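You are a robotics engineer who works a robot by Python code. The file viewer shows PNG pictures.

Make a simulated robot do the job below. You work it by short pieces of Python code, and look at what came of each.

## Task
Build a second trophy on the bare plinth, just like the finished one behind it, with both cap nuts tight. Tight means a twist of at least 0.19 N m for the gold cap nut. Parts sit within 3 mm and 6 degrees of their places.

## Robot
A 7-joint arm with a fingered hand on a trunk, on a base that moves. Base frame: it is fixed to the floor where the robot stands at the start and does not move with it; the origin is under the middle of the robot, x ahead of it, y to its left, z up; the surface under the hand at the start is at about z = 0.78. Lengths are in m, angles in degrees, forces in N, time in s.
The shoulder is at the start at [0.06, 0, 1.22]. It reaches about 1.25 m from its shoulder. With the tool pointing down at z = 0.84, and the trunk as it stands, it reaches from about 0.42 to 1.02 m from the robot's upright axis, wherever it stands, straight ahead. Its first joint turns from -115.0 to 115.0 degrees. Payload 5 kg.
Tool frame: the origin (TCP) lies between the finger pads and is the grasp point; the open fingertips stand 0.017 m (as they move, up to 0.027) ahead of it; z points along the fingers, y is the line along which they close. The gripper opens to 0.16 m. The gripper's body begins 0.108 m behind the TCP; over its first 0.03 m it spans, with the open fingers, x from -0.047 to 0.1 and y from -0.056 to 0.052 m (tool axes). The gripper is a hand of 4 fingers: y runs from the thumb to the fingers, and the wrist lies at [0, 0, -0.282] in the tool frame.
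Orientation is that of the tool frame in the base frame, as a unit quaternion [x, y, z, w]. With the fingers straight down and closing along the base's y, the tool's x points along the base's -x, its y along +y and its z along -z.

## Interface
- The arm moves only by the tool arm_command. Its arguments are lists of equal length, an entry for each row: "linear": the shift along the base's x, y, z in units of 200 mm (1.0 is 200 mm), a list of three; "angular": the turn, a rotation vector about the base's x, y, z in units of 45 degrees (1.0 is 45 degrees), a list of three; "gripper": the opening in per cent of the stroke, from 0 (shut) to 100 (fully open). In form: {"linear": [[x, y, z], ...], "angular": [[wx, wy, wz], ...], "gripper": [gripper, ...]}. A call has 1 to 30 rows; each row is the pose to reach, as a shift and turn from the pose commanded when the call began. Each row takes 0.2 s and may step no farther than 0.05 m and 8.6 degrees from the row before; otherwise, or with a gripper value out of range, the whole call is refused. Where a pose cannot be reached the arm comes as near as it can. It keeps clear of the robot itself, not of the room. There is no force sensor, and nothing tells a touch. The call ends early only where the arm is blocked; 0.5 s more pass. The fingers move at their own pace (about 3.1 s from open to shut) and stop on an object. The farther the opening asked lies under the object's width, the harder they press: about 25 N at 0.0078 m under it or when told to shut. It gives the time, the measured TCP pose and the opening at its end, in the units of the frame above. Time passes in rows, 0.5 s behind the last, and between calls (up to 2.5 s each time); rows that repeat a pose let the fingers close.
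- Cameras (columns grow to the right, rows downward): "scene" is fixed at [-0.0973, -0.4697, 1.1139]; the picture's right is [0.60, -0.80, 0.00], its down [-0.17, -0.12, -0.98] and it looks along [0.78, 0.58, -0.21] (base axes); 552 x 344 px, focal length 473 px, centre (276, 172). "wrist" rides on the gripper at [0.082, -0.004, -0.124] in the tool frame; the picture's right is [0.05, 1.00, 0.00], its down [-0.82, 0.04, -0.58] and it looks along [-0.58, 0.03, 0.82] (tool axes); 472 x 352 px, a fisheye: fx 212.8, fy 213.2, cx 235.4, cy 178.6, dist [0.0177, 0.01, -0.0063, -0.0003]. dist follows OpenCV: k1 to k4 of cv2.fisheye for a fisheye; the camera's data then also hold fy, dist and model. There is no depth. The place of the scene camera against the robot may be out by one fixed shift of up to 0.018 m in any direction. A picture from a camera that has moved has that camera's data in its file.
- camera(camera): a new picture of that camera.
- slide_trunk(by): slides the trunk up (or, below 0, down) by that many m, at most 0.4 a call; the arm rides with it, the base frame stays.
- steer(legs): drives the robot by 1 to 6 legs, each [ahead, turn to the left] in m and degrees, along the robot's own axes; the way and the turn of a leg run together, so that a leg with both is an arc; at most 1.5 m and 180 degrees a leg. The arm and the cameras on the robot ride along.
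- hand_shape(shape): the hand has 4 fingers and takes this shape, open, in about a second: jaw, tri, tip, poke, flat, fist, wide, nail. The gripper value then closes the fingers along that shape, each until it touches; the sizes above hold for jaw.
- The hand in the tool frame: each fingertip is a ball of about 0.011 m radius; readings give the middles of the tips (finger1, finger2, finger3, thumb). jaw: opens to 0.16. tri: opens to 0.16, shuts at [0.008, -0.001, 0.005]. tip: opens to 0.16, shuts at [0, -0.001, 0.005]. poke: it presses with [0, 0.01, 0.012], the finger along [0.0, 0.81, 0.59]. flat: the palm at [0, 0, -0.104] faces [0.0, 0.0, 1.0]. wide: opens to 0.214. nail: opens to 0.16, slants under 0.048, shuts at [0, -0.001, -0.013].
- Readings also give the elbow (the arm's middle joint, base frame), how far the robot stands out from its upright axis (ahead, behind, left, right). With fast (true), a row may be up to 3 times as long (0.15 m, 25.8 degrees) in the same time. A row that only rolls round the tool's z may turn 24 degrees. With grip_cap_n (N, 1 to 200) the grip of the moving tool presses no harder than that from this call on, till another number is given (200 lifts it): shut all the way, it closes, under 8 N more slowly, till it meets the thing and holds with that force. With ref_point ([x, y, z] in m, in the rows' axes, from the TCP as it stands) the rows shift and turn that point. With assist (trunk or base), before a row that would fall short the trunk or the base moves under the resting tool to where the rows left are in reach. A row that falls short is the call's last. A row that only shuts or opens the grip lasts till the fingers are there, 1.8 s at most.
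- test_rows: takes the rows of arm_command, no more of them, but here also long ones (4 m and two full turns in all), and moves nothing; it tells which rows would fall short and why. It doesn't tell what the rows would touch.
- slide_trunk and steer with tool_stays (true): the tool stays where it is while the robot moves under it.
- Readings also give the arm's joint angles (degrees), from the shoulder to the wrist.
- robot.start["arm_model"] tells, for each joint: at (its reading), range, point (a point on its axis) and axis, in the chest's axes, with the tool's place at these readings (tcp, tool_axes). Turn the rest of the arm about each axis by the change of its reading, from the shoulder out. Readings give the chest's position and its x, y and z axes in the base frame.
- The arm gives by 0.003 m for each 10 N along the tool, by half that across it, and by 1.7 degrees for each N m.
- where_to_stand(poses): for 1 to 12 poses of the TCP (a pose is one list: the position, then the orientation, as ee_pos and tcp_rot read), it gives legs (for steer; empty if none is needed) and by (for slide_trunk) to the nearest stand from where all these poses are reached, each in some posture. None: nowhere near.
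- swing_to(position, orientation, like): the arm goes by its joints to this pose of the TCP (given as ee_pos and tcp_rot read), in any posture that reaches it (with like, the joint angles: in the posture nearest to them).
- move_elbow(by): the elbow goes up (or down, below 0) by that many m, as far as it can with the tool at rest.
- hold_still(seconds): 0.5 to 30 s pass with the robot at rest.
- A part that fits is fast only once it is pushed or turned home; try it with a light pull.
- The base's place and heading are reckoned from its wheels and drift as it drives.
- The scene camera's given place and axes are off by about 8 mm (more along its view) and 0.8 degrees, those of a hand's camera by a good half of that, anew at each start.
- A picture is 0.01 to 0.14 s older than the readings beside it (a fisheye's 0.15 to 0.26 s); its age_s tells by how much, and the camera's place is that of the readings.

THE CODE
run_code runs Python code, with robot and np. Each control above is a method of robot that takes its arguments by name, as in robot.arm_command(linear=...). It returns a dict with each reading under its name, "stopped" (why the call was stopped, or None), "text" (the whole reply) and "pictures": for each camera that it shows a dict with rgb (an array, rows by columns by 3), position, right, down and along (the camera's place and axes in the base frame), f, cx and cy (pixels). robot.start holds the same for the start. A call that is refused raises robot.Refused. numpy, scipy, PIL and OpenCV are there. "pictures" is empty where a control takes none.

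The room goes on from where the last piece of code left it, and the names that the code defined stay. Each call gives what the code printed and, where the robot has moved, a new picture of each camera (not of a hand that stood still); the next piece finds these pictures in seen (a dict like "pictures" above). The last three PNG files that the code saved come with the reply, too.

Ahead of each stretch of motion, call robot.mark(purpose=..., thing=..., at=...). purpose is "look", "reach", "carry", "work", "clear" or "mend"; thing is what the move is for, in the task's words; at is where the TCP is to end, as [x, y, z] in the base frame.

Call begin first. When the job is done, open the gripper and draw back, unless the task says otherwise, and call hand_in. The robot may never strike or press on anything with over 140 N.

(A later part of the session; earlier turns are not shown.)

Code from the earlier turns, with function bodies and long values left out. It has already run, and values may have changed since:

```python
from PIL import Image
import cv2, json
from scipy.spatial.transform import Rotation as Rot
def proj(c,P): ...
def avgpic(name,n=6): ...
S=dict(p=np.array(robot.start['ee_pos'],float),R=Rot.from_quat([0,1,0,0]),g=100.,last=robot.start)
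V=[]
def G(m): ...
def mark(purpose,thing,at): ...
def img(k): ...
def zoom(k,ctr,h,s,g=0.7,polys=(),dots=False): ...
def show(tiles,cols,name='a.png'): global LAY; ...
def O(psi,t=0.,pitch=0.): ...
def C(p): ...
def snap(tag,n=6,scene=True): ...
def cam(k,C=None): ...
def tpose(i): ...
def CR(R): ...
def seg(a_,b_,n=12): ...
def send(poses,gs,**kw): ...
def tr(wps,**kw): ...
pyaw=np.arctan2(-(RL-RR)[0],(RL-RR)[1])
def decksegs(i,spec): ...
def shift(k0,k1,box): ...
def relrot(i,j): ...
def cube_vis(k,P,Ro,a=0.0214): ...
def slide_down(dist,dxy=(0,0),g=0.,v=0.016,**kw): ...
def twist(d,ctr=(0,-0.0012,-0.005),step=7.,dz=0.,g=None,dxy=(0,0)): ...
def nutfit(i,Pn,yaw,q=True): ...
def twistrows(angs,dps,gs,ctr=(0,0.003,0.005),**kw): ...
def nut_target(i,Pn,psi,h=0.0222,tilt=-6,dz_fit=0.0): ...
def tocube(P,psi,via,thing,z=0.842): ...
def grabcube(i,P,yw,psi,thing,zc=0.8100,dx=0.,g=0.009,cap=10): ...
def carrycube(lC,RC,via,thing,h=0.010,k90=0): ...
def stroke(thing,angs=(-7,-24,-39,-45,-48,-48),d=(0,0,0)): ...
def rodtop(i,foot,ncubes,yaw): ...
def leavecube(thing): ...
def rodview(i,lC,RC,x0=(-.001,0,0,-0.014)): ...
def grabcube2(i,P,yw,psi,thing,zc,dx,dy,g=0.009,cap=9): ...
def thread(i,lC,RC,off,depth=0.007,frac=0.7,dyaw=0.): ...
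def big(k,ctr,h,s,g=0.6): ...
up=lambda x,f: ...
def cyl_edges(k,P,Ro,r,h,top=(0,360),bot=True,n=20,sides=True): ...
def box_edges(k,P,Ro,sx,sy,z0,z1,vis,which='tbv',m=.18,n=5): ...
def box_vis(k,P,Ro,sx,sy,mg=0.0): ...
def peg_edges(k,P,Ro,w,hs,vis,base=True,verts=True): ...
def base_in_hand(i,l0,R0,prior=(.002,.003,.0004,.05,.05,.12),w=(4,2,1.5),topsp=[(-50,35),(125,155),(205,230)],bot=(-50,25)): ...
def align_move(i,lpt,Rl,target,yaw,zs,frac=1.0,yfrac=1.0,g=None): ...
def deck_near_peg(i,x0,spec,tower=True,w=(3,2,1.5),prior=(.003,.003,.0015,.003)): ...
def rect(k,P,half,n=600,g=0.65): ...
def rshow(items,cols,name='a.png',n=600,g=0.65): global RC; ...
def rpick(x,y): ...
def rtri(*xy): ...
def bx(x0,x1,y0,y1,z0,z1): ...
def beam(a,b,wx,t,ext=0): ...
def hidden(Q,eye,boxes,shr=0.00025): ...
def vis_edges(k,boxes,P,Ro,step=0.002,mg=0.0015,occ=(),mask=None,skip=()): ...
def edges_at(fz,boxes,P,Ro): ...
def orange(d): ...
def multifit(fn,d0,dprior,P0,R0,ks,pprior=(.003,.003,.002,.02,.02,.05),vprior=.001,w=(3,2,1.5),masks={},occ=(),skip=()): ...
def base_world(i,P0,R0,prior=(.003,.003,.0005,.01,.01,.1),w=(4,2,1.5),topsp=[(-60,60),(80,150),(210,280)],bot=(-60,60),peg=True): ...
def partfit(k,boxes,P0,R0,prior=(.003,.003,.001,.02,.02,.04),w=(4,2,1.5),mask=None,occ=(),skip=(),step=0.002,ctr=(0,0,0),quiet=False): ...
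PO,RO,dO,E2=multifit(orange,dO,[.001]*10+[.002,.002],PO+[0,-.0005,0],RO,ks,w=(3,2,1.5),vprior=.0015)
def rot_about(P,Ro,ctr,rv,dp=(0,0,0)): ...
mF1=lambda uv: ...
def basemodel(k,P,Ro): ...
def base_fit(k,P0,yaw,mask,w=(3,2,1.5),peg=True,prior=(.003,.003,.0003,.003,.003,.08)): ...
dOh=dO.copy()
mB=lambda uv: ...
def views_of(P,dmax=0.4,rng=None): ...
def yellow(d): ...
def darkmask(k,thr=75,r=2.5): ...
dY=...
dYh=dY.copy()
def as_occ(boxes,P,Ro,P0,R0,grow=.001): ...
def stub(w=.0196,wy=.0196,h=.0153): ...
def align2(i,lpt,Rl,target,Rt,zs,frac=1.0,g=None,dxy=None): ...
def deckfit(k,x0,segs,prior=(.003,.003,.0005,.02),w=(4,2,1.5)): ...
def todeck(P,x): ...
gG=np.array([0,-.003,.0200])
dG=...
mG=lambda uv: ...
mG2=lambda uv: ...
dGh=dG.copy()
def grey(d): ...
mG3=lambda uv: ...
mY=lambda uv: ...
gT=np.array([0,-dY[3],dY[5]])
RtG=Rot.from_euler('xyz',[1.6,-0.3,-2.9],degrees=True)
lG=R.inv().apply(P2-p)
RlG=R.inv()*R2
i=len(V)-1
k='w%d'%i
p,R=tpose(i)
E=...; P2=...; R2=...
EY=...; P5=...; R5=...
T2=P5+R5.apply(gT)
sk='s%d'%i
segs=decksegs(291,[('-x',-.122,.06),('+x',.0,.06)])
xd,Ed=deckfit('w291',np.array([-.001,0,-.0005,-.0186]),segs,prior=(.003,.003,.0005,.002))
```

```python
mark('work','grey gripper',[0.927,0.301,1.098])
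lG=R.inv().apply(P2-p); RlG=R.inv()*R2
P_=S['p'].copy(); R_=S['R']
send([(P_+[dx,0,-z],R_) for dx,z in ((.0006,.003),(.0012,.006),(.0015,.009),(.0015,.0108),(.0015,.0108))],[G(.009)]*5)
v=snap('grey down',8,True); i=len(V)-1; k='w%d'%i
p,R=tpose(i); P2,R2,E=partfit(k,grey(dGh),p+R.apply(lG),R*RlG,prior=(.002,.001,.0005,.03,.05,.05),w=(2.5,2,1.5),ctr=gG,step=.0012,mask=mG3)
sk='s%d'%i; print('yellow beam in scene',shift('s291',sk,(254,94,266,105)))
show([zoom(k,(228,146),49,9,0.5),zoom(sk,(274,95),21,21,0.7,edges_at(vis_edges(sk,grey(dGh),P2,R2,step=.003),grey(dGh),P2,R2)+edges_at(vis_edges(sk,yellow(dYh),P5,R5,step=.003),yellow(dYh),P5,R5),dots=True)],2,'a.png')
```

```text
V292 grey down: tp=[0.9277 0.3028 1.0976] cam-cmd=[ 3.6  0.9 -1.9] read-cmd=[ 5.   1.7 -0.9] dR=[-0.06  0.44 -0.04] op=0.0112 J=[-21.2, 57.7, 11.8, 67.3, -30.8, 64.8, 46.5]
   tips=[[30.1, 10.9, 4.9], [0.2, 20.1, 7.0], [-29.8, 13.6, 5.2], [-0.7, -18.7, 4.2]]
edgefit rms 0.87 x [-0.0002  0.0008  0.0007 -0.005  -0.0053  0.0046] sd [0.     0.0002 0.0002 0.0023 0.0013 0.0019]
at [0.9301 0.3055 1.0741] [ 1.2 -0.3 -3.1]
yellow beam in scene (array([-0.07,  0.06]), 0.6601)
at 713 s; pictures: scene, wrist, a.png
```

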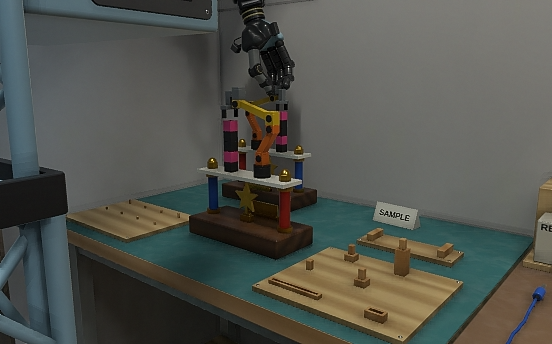

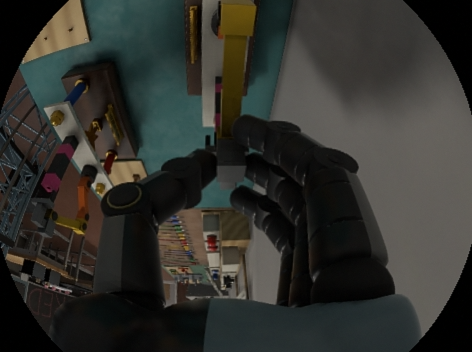

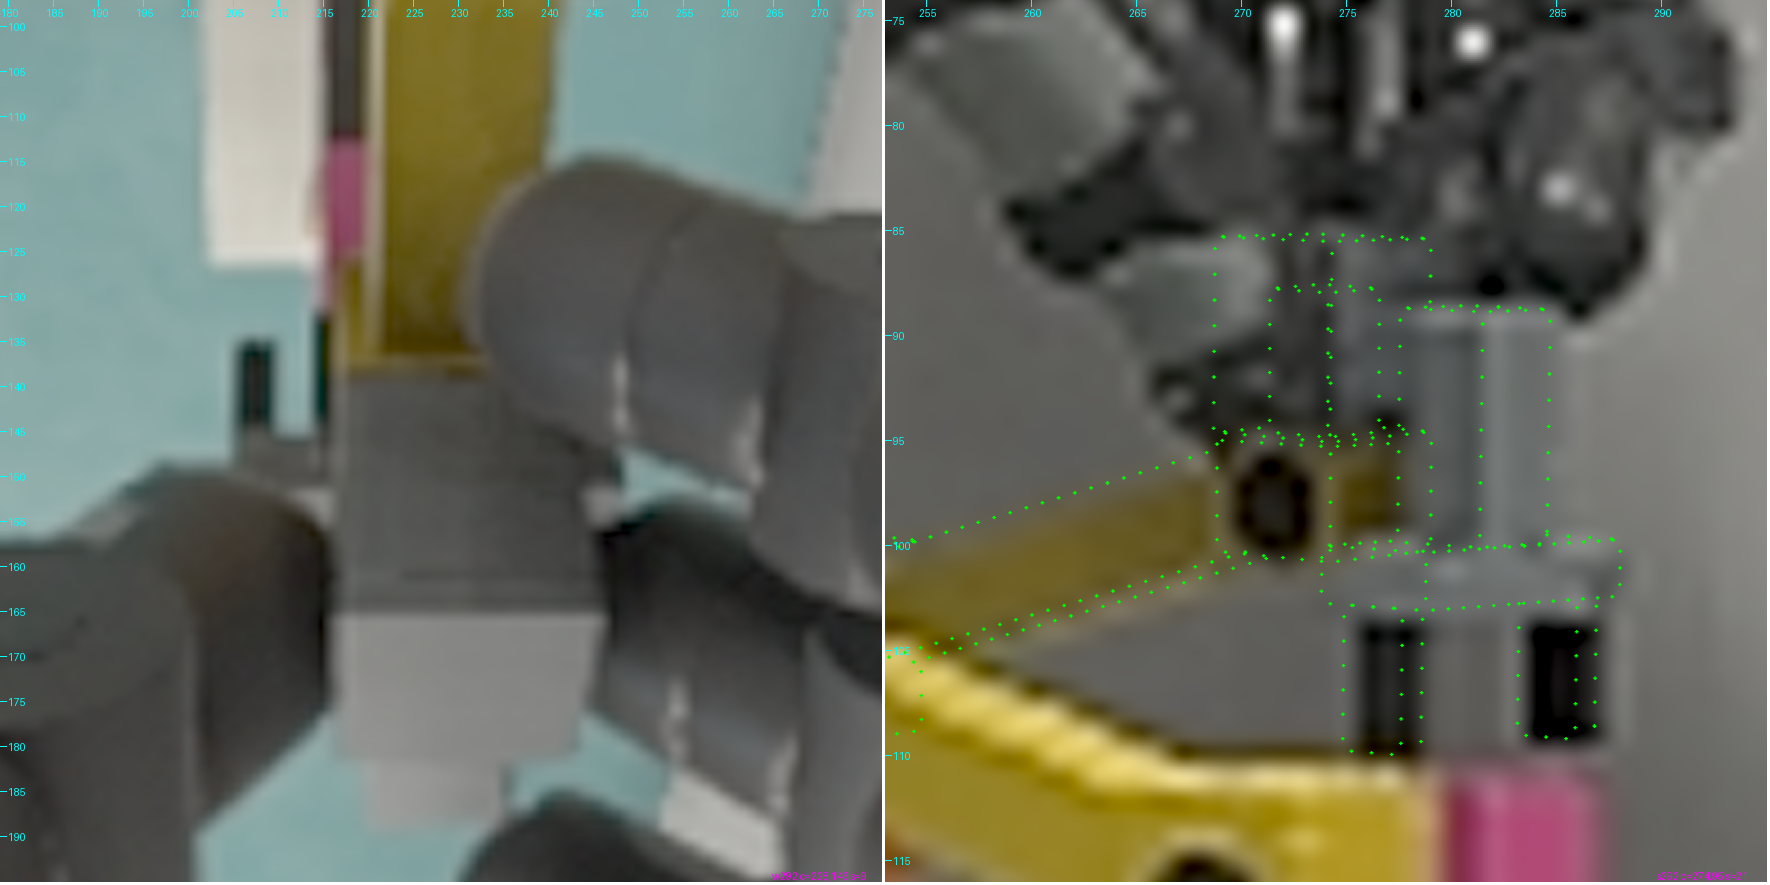

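```python
P_=S['p'].copy(); R_=S['R']
send([(P_+[-.0005,0,z],R_) for z in (-.0012,-.0012)],[G(.009)]*2)
mark('clear','grey gripper',[0.925,0.31,1.16])
send([(P_+[-.0005,dy,z],R_) for dy,z in ((0,-.001),(0,-.001),(0,0),(0,.006),(.002,.025),(.006,.048),(.008,.06),(.008,.06))],[G(.016),G(.026),G(.036),G(.042),G(.046),G(.048),G(.048),G(.048)])
v=snap('grey left',8,True); i=len(V)-1; k='w%d'%i; sk='s%d'%i
show([zoom(k,(228,105),100,4.5,0.6),zoom(sk,(258,118),45,10,0.7)],2,'a.png')
```

```text
V293 grey left: tp=[0.927  0.3089 1.1603] cam-cmd=[ 3.4 -1.   0.8] read-cmd=[3.5 0.1 1.3] dR=[ 0.05  0.48 -0.07] op=0.0459 J=[-21.6, 54.2, 12.1, 65.9, -29.3, 69.3, 44.7]
   tips=[[29.9, 34.2, 5.7], [0.3, 34.0, 7.0], [-29.8, 34.6, 5.8], [0.0, -36.0, 3.7]]
at 716 s; pictures: scene, wrist, a.png
```

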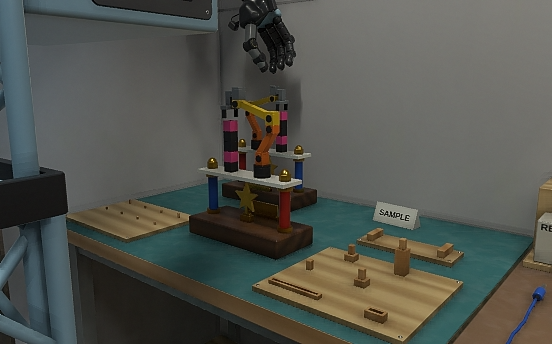

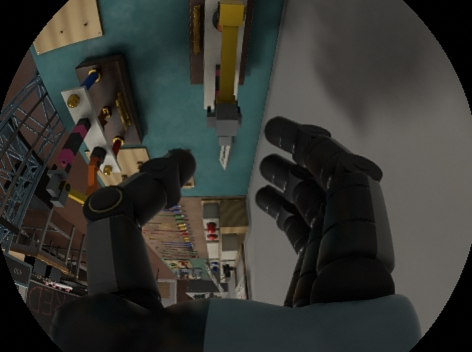

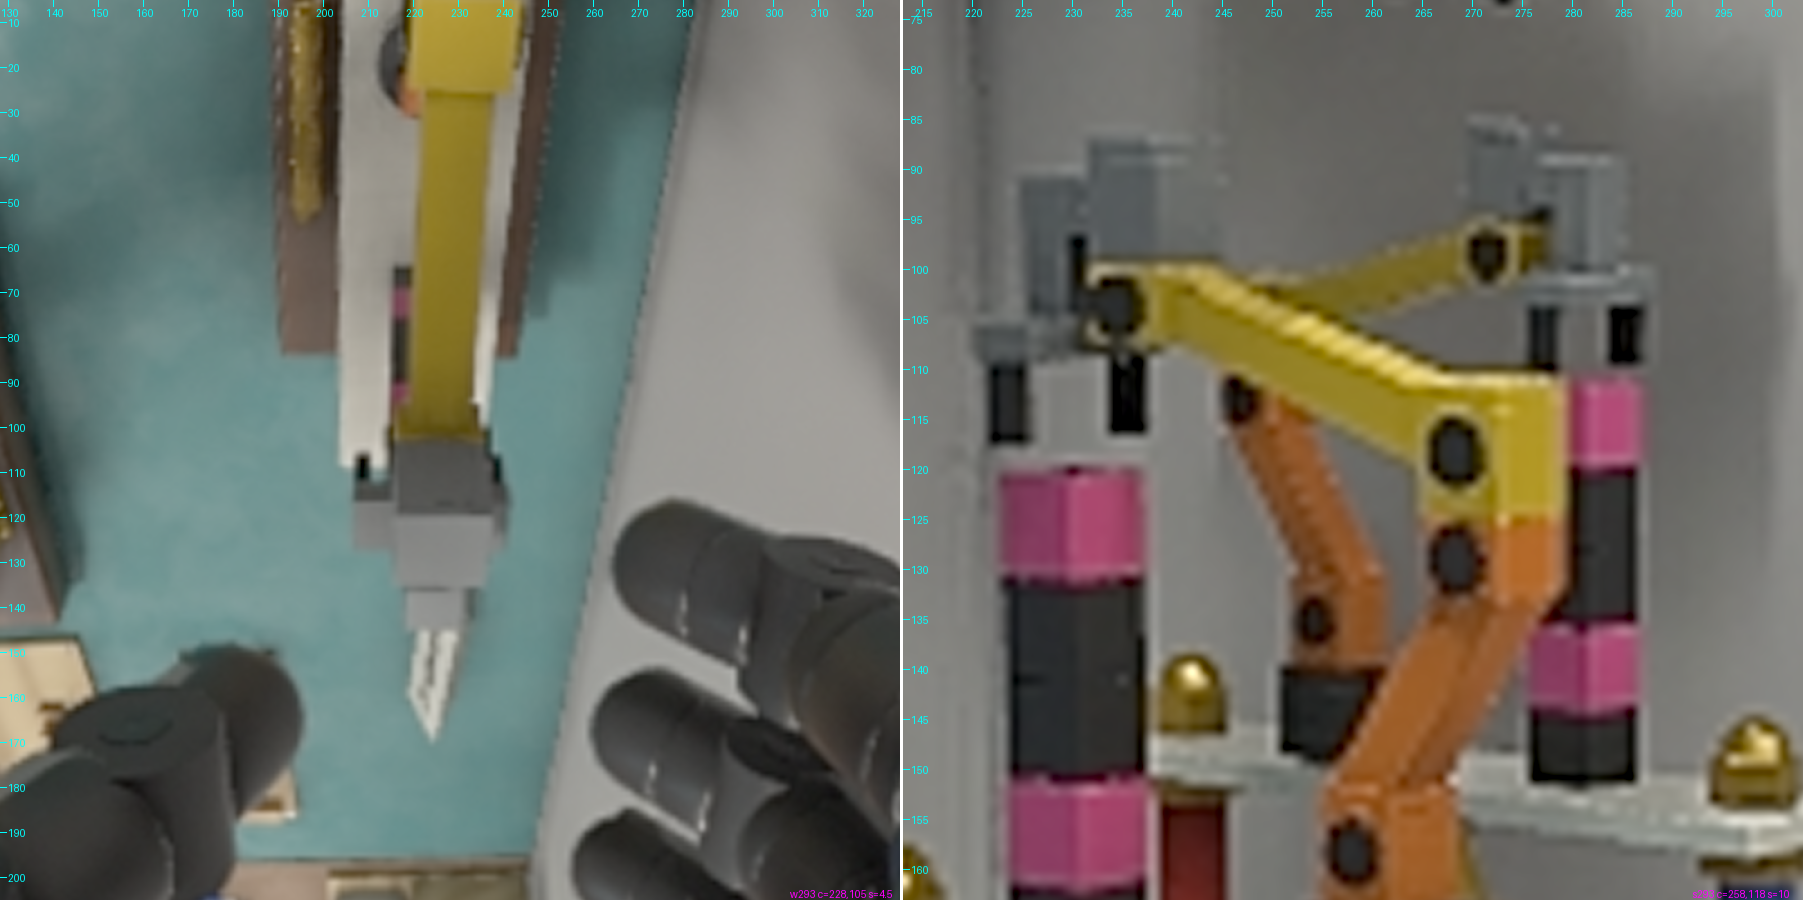

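```python
Pt=np.array([0.9285,0.279,0.977])
rshow([(k,Pt,0.07) for k in ['w254','w257','w259','w265','w266','w273']],3,g=0.5)
```

```text
at 716 s; pictures: a.png
```

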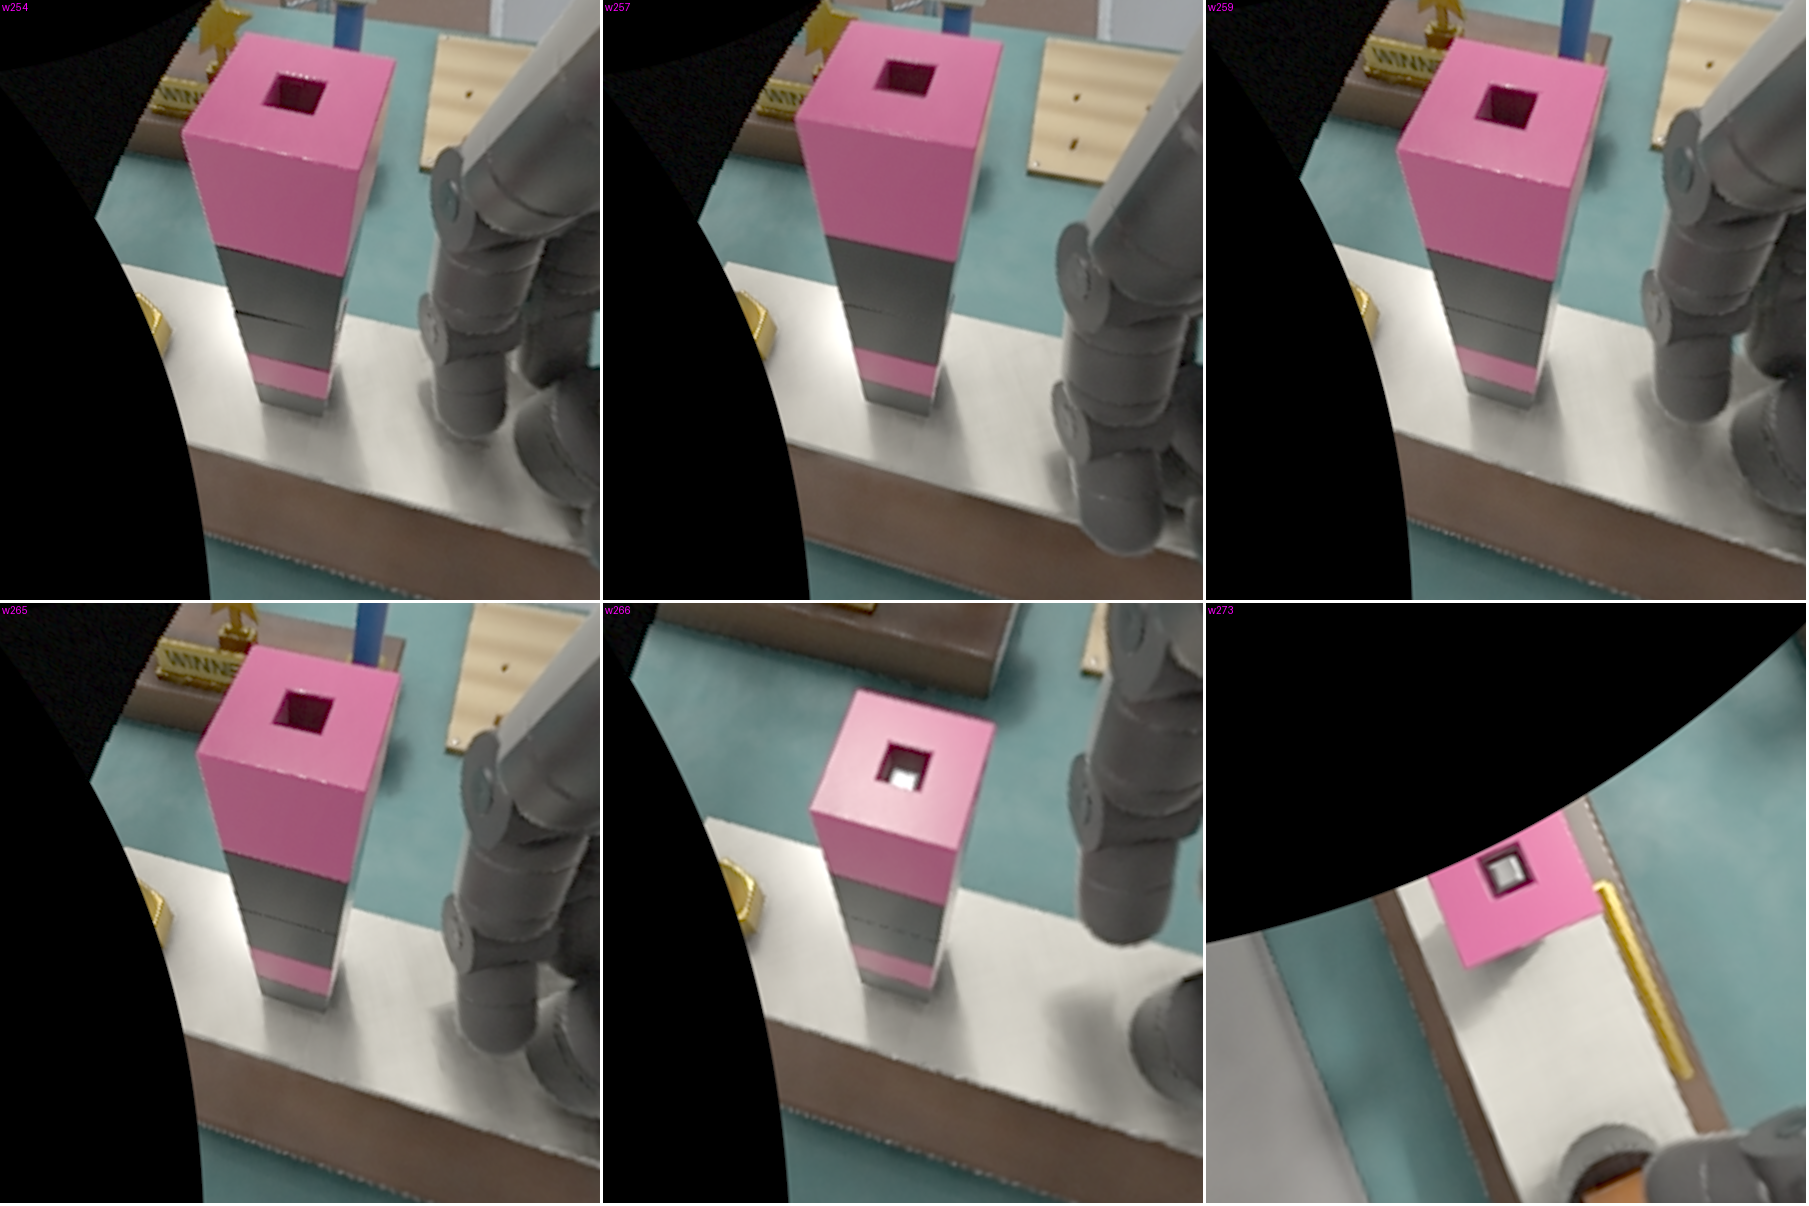

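```python
def tower(d):
    s=d[0]; zs=np.r_[0,d[1:]]
    return [bx(-s/2,s/2,-s/2,s/2,zs[j],zs[j+1]) for j in range(4)]
d0=np.array([.0218,.0218,.0436,.0872,.109])
ks=['w257','w259','w265','w266']
PT,RTw,dT,E=multifit(tower,d0,[.0005,.001,.001,.002,.003],np.array([0.9285,0.2785,0.9218]),Rot.from_euler('z',-3.6,degrees=True),ks,pprior=(.003,.003,.0005,.01,.01,.05),vprior=.0008,w=(6,4,2))
PT,RTw,dT,E=multifit(tower,dT,[.0005,.001,.001,.002,.003],PT,RTw,ks,pprior=(.003,.003,.0005,.01,.01,.05),vprior=.0008,w=(3,2,1.5))
rshow([(k,Pt,0.07,E[k]) for k in ['w257','w259','w266']],3,g=0.5)
# the two towers in the scene picture
sc=avgpic('scene',12); V[-1]['s']['rgb']=sc['rgb'].astype(np.float32); sk='s%d'%(len(V)-1)
I=np.array(img(sk)); red=I[...,0]-I[...,1]
for nm,cols,P in (('new',slice(282,286),np.array([0.9285+.002,0.2785-.011])),('sample',slice(231,236),np.array([0.637+.002,0.203-.011]))):
    pr=red[:,cols].mean(1); g=np.diff(pr); out=[]
    for v_ in range(105,175):
        if abs(g[v_])>12 and abs(g[v_])>=abs(g[v_-1]) and abs(g[v_])>abs(g[v_+1]):
            w_=np.clip(np.sign(g[v_])*g[v_-1:v_+2],0,None); vv=(w_@np.arange(v_-1,v_+2))/w_.sum()+.5
            zs=np.linspace(.88,1.08,400); vs=proj(cam(sk),np.c_[np.tile(P,(400,1)),zs])[:,1]; out.append((round(vv,1),round(float(np.interp(vv,vs[::-1],zs[::-1])),4)))
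    print(nm,out)
```

```text
P [0.9281 0.2796 0.9219] rot [ 0.2 -0.1 -3.5] d [ 21.6  22.5  44.2  88.6 110.7]
{'w257': [-0.2, 0.0, -0.2], 'w259': [0.3, -0.0, 0.1], 'w265': [-0.3, 0.1, -0.7], 'w266': [0.2, -0.1, 0.9]}
P [0.928  0.2797 0.9218] rot [ 0.3 -0.2 -3.6] d [ 21.7  22.5  44.2  88.6 110.7]
{'w257': [-0.2, 0.0, -0.2], 'w259': [0.3, -0.0, 0.0], 'w265': [-0.3, 0.1, -0.7], 'w266': [0.2, -0.1, 0.8]}
new [(np.float64(111.3), 1.0314), (np.float64(119.6), 1.0092), (np.float64(135.5), 0.966), (np.float64(144.3), 0.9419)]
sample [(np.float64(120.4), 1.0324), (np.float64(130.6), 1.0106), (np.float64(151.3), 0.9662), (np.float64(161.6), 0.9439)]
at 716 s; pictures: a.png
```

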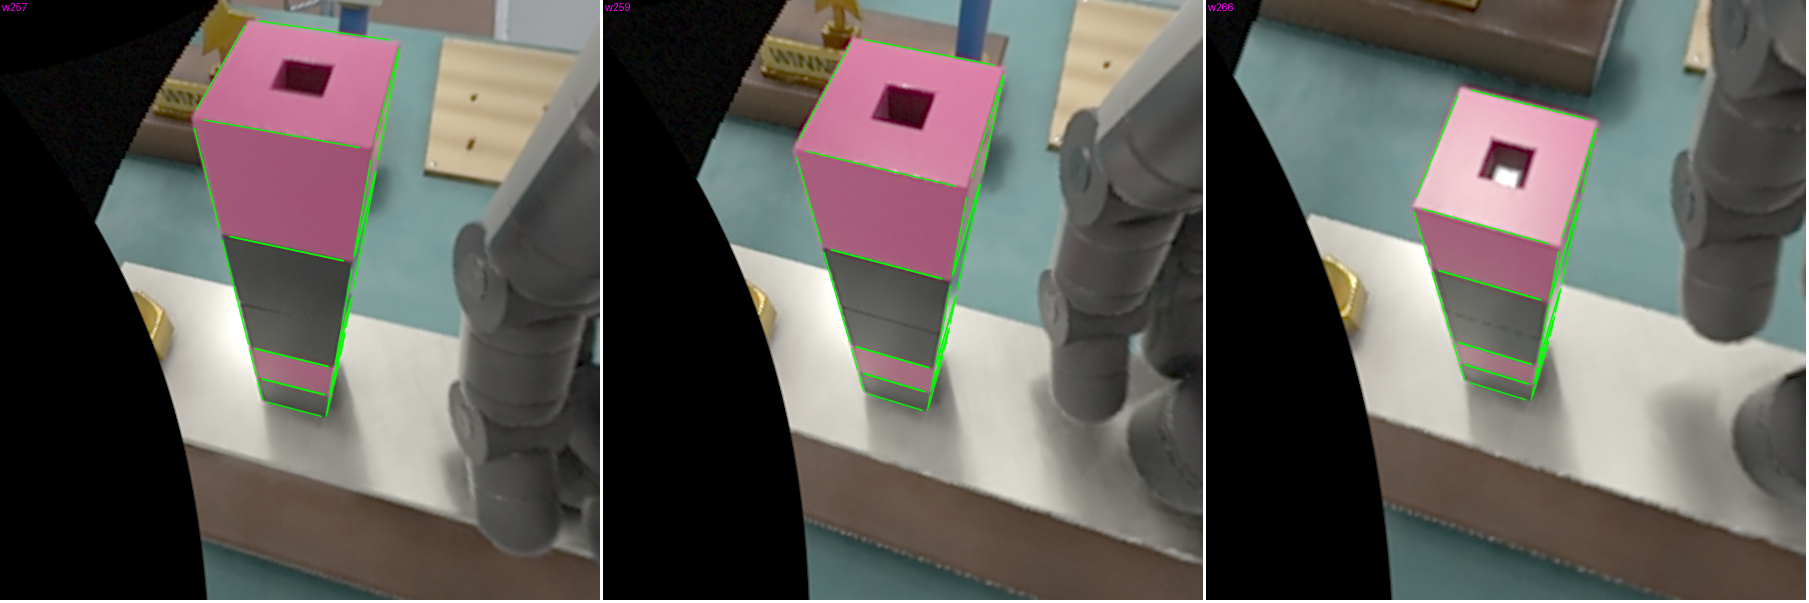

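```python
def armboxes(P,yaw):
    Rz=Rot.from_euler('z',yaw,degrees=True); Po_=P+[0,0,.0256]; Py_=Po_+Rz.apply([0,dO[3],dO[5]]); Pg_=Py_+Rz.apply([0,-dY[3],dY[5]])
    return [(orange(dOh),Po_,Rz),(yellow(dYh),Py_,Rz),(grey(dGh),Pg_,Rz)]
def armedges(k,A,step=.003):
    out=[]
    for j,(bxs,P,Ro) in enumerate(A):
        occ=sum([as_occ(b2,P2_,R2_,P,Ro,0) for j2,(b2,P2_,R2_) in enumerate(A) if j2!=j],[])
        out+=edges_at(vis_edges(k,bxs,P,Ro,step=step,occ=occ),bxs,P,Ro)
    return out
An=armboxes(np.array([0.9338,0.3695,0.9218]),-3.6); As=armboxes(np.array([0.6335,0.1135,0.9218]),177.3)
show([zoom(sk,(262,113),31,15,0.7,armedges(sk,An),dots=True),zoom(sk,(251,122),42,11.08,0.7,armedges(sk,As),dots=True)[:930,:930]] if False else [zoom(sk,(262,116),36,13,0.7,armedges(sk,An),dots=True),zoom(sk,(250,120),36,13,0.7,armedges(sk,As),dots=True)],2,'a.png')
k='w293'
show([zoom(k,(225,80),78,6,0.6,armedges(k,An,.002),dots=True),zoom(k,(80,165),52,9,0.6,armedges(k,As),dots=True)],2,'b.png')
```

```text
at 716 s; pictures: a.png, b.png
```

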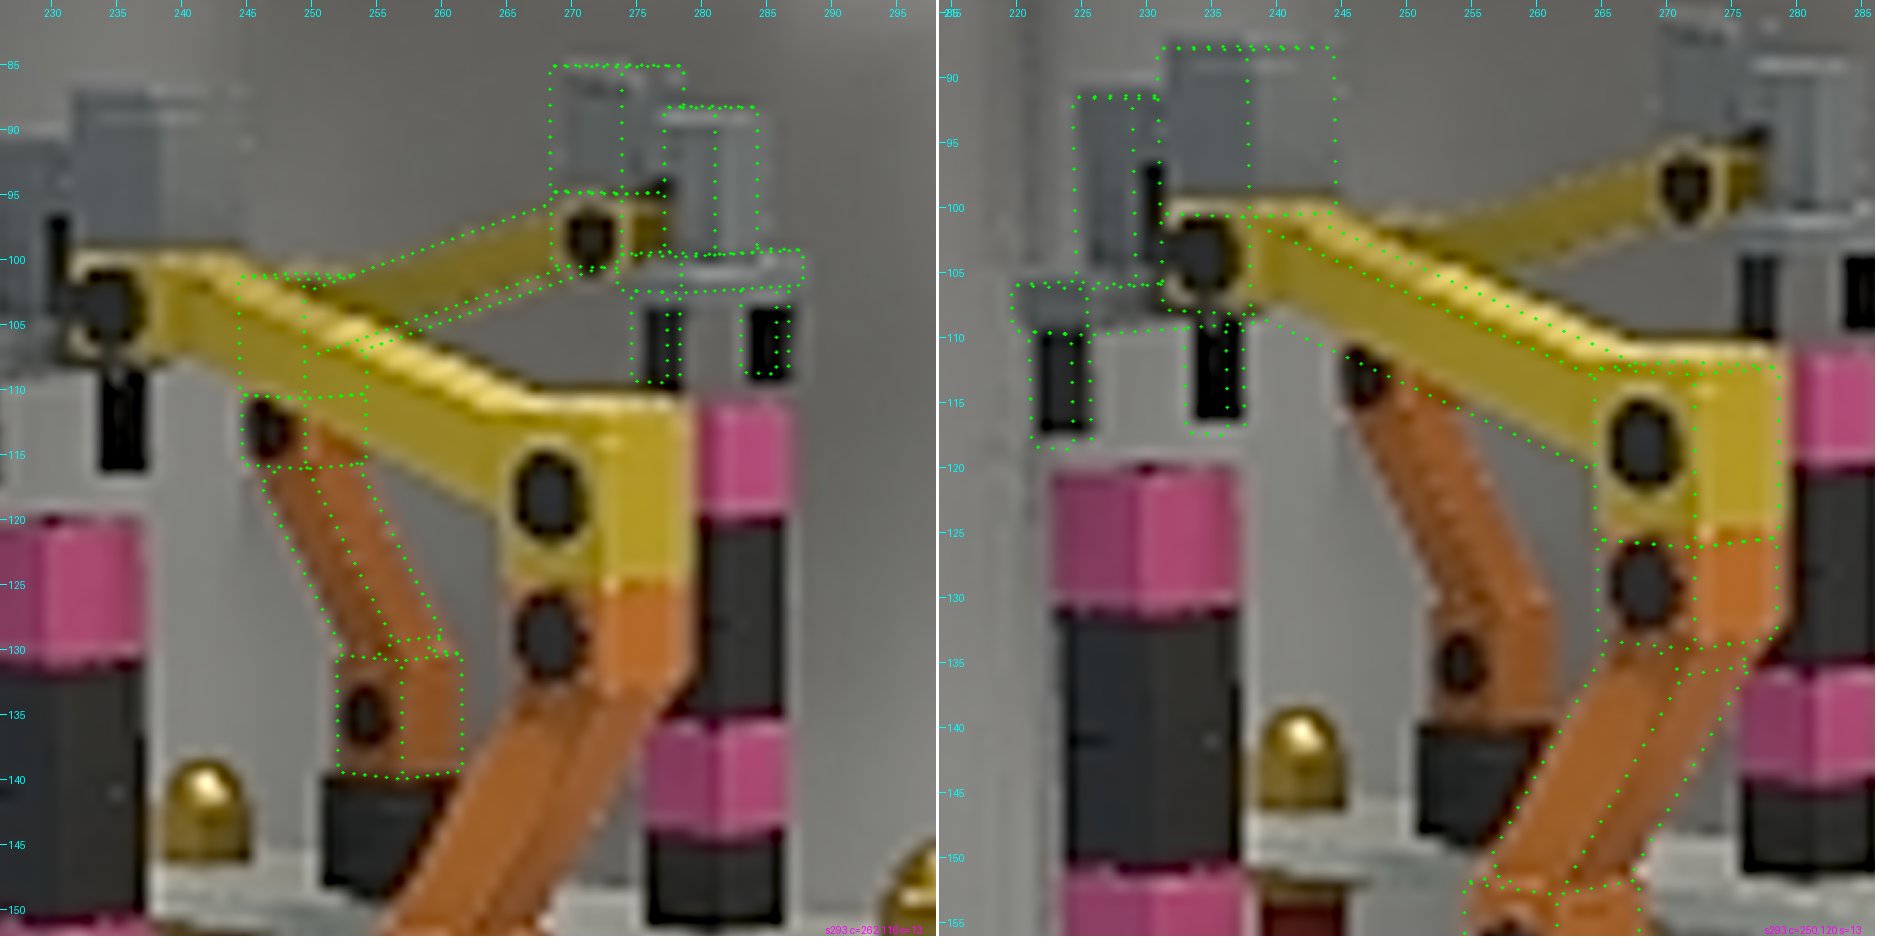

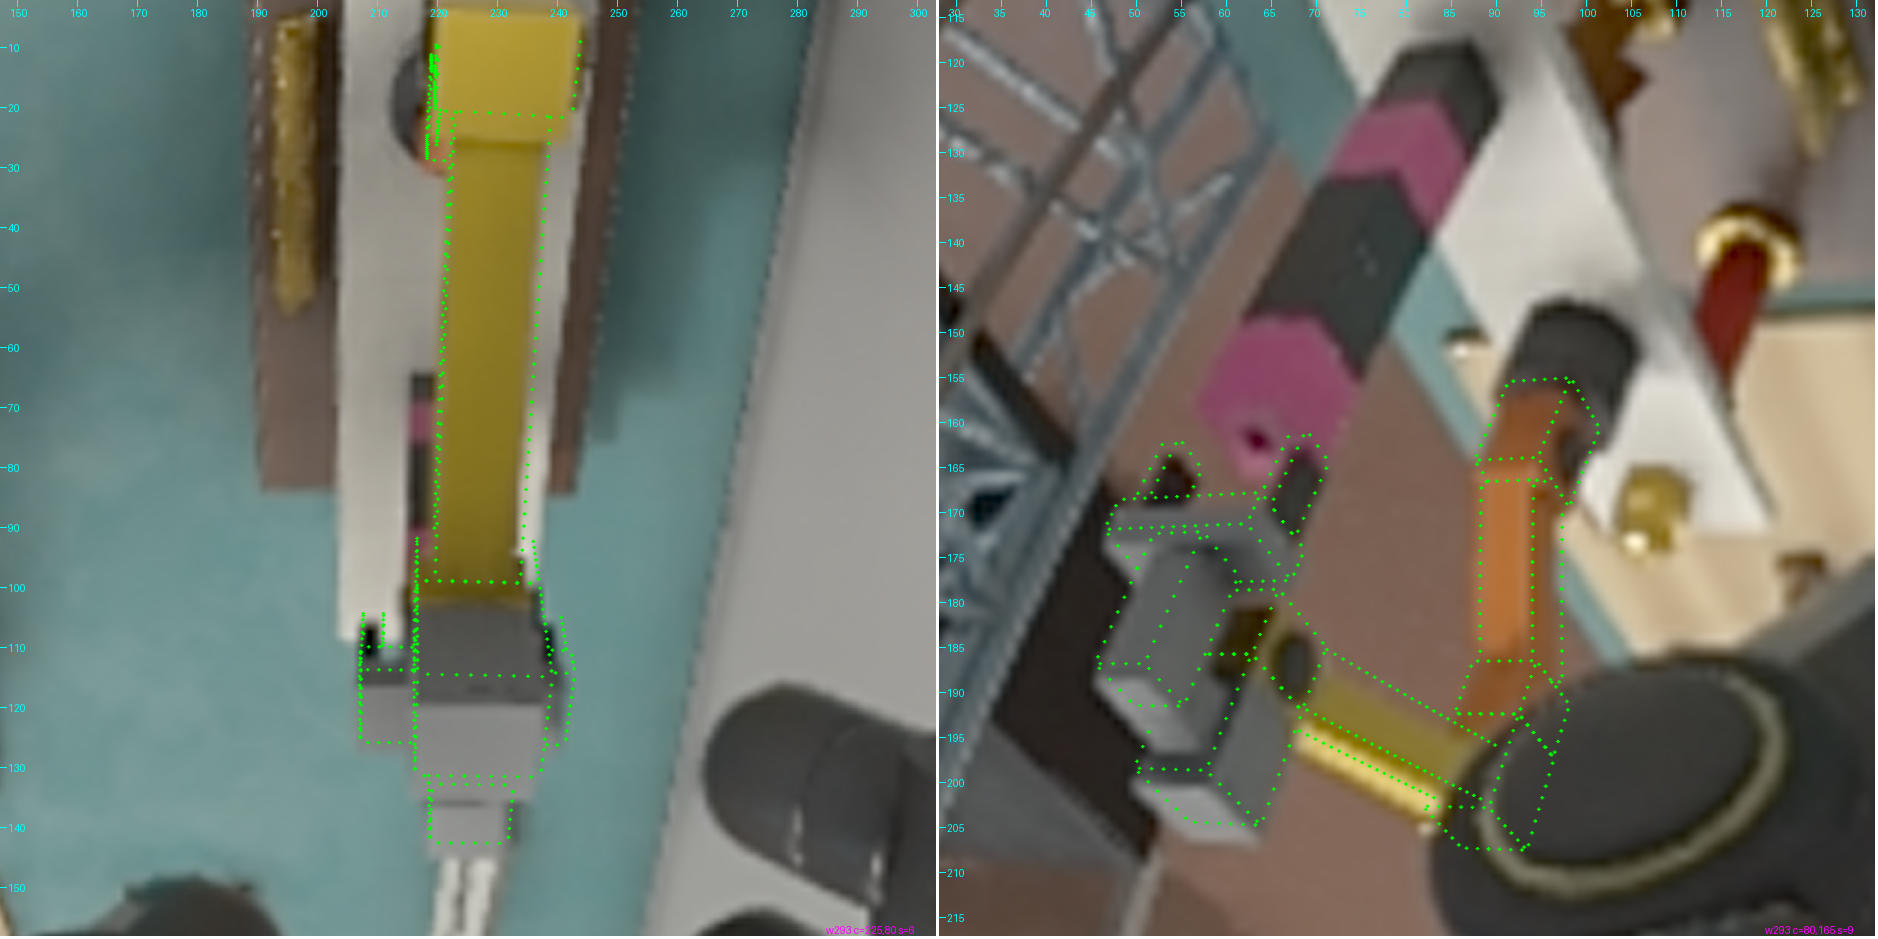

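```python
for a_ in ('s274','s283','s289','s292'):
    print(a_,'orange top',shift(a_,sk,(243,113,255,126)),'orange hub',shift(a_,sk,(249,128,261,143)))
r=robot.hold_still(seconds=5); S['last']=r
v=snap('rest',10,False); v['s']=avgpic('scene',12); v['s']['rgb']=v['s']['rgb'].astype(np.float32); i=len(V)-1; k='w%d'%i; sk2='s%d'%i
print('grey',shift(sk,sk2,(267,84,290,110)),'wrist grey',shift('w293',k,(205,100,243,146)),'yellow hub',shift('w293',k,(216,2,246,34)),'deck end',shift('w293',k,(186,70,212,112)))
# pose against the deck in the last wrist picture
segs=decksegs(i,[('-x',-.122,.06),('+x',-.09,.06)])+[seg([-.027,-.125,0],[-.019,-.125,0],4)]
xd,Ed=deckfit(k,np.array([-.001,-.002,-.0005,-.0175]),segs,prior=(.003,.004,.0003,.002))
Pg2,Rg2,E=partfit(k,grey(dGh),np.array([0.9295,0.3025,1.0735]),Rot.from_euler('xz',[3.5,-3.3],degrees=True),prior=(.002,.003,.0007,.04,.03,.04),w=(3,2,1.5),step=.0012)
Py2,Ry2,EY=partfit(k,yellow(dYh),np.array([0.9353,0.3945,1.030]),Rot.from_euler('xz',[1.7,-3.3],degrees=True),prior=(.002,.003,.0007,.01,.02,.04),w=(3,2,1.5),occ=as_occ(grey(dGh),Pg2,Rg2,np.array([0.9353,0.3945,1.030]),Rot.from_euler('xz',[1.7,-3.3],degrees=True)))
print('grey in deck',todeck(Pg2,xd)*1000,'yellow in deck',todeck(Py2,xd)*1000,'grey on yellow',Ry2.inv().apply(Pg2-Py2)*1000,(Ry2.inv()*Rg2).as_rotvec(degrees=True))
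show([zoom(k,(225,80),78,6,0.6,Ed+E+EY,dots=True)],1,'a.png')
```

```text
s274 orange top (array([ 0.18, -0.05]), 0.9229) orange hub (array([ 0.08, -0.01]), 0.9477)
s283 orange top (array([ 0.24, -0.2 ]), 0.9193) orange hub (array([ 0.03, -0.04]), 0.9622)
s289 orange top (array([ 0.14, -0.05]), 0.9492) orange hub (array([ 0.02, -0.04]), 0.9804)
s292 orange top (array([-0.05, -0.05]), 0.9684) orange hub (array([ 0.1 , -0.04]), 0.981)
V294 rest: tp=[0.9272 0.3087 1.1604] cam-cmd=[ 3.6 -1.2  0.9] read-cmd=[ 3.8 -0.1  1.5] dR=[ 0.02  0.49 -0.1 ] op=0.0459 J=[-21.6, 54.2, 12.1, 65.8, -29.3, 69.3, 44.7]
   tips=[[29.9, 34.2, 5.7], [0.3, 34.0, 7.0], [-29.8, 34.6, 5.8], [0.0, -36.0, 3.7]]
grey (array([ 0.01, -0.01]), 0.9997) wrist grey (array([-0.11, -0.37]), 0.9944) yellow hub (array([-0.41, -0.1 ]), 0.9849) deck end (array([-0.03, -0.32]), 0.9989)
edgefit rms 0.70 x [-0.0018 -0.0017 -0.0001 -0.0181] sd [0.0001 0.0004 0.0003 0.0012]
edgefit rms 1.13 x [-0.0007 -0.0005  0.0012 -0.0229  0.0001  0.0013] sd [0.     0.0002 0.0003 0.0022 0.0015 0.0027]
at [0.9288 0.302  1.0747] [ 2.2 -0.1 -3.2]
edgefit rms 1.07 x [-0.0005 -0.0004  0.0021 -0.0194 -0.0065 -0.0126] sd [0.0001 0.0003 0.0006 0.0092 0.0041 0.0014]
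at [0.9348 0.3941 1.0321] [ 0.6 -0.4 -4. ]
grey in deck [  0.1    -20.1801 152.982 ] yellow in deck [  0.1976  72.0943 110.3375] grey on yellow [  0.7369 -91.812   43.6249] [1.5805 0.3921 0.7842]
at 721 s; pictures: scene, wrist, a.png
```

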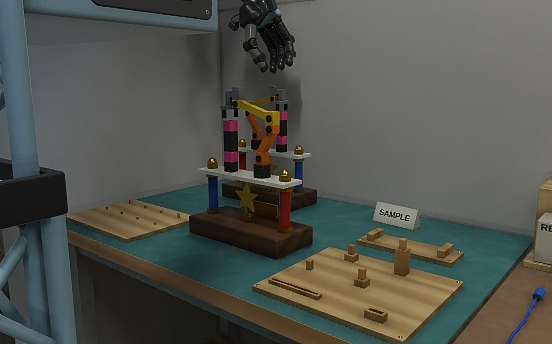

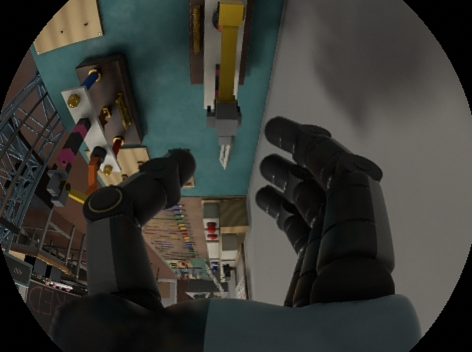

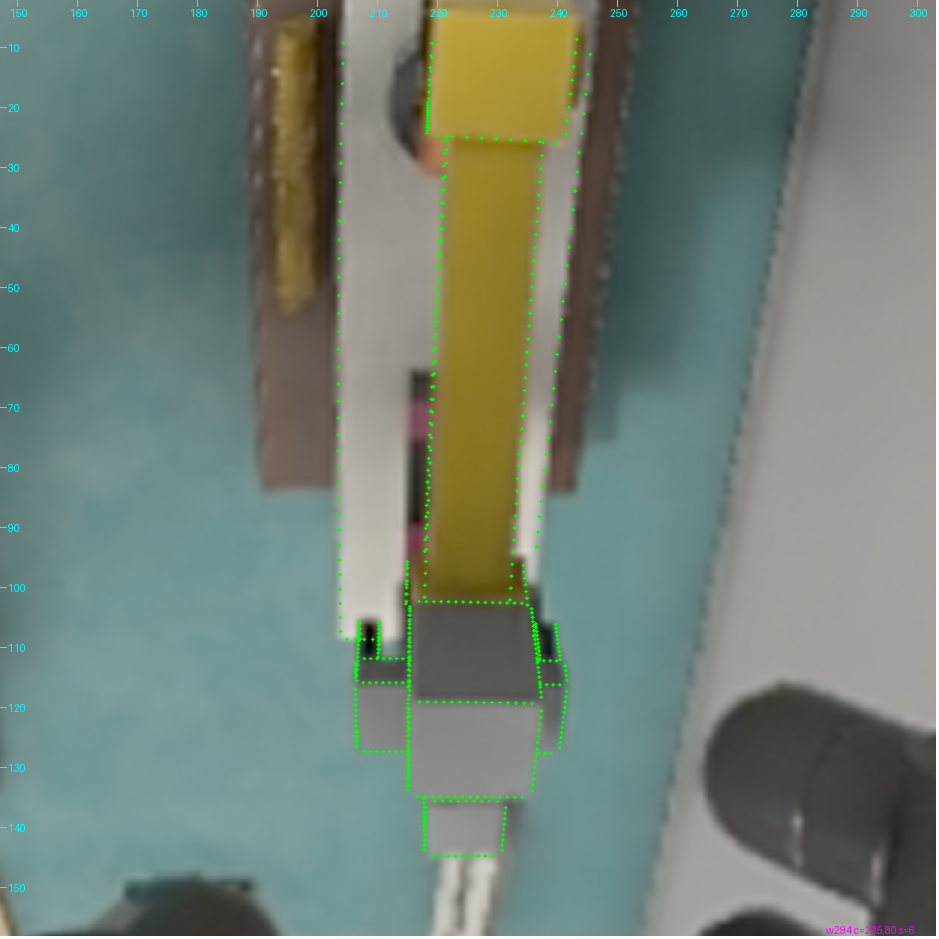

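```python
Pn=np.array([0.89,0.326,0.835]); Psm=np.array([0.675,0.157,0.835])
rshow([('w274',Pn,.08),('w283',Pn,.08),('w280',Pn,.08),('w283',Psm-[.02,0,-.02],.125),('w266',Psm-[.02,0,-.02],.125),('s%d'%i,np.array([0.92,0.31,0.86]),.125)],3,g=0.55)
```

```text
at 721 s; pictures: a.png
```

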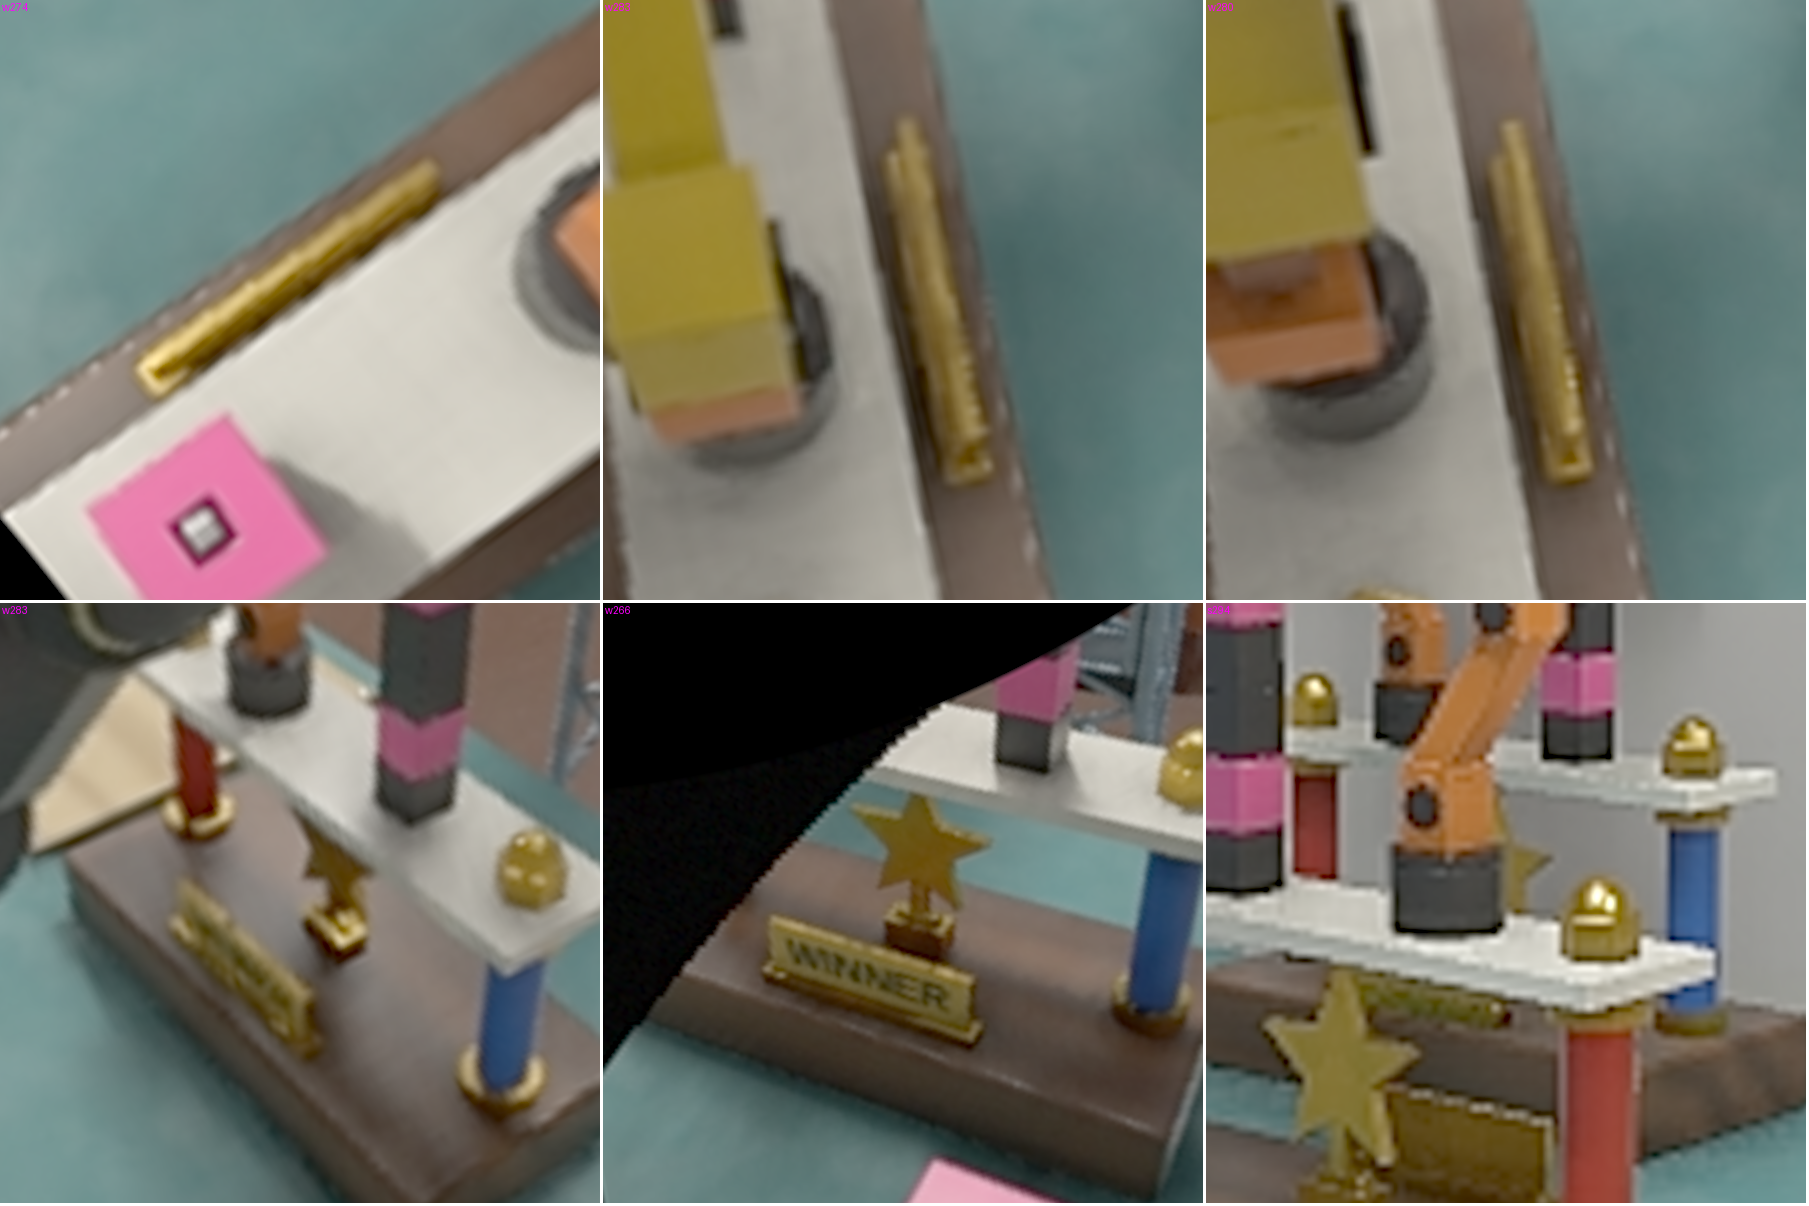

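```python
def camfor(p,R,ref=294):
    c0=cam('w%d'%ref); p0,R0=tpose(ref); dR=R*R0.inv(); c_=dict(c0)
    c_['position']=p+dR.apply(c0['position']-p0)
    for n_ in('right','down','along'): c_[n_]=dR.apply(c0[n_])
    return c_
pF=np.array([0.745,0.395,1.04]); RF=O(-18,0,33); print(RF.as_matrix().round(2))
c_=camfor(pF,RF); print(c_['position'])
im=np.ascontiguousarray(up(img('w22'),2))
pls=[seg([.887,.28,.848],[.889,.375,.848]),seg([.887,.28,.82],[.889,.375,.82]),seg([.931,.325,.82],[.931,.325,.905]),seg([.9245,.219,.82],[.9245,.219,.945]),seg([.9375,.428,.82],[.9375,.428,.945]),seg([.928,.279,.92],[.928,.279,1.1]),seg([.934,.369,.92],[.935,.397,1.05]),seg([.895,.2,.92],[.91,.45,.92])]
for pl in pls: cv2.polylines(im,[np.round(proj(c_,pl)*2).astype(np.int32)],False,(0,255,0),2)
Image.fromarray(im).save('a.png')
wps=[([0.85,0.335,1.175],CR(O(-70,-3,-3)),G(.08)),([0.775,0.38,1.12],CR(O(-35,0,22)),G(.14)),(C(pF),CR(RF),100)]
print(tr(wps))
```

```text
[[-0.8   0.31 -0.52]
 [ 0.26  0.95  0.17]
 [ 0.54 -0.   -0.84]]
[0.7419 0.3961 1.1921]
every row is in reach (14 rows)
at 721 s; pictures: scene, wrist, a.png
```

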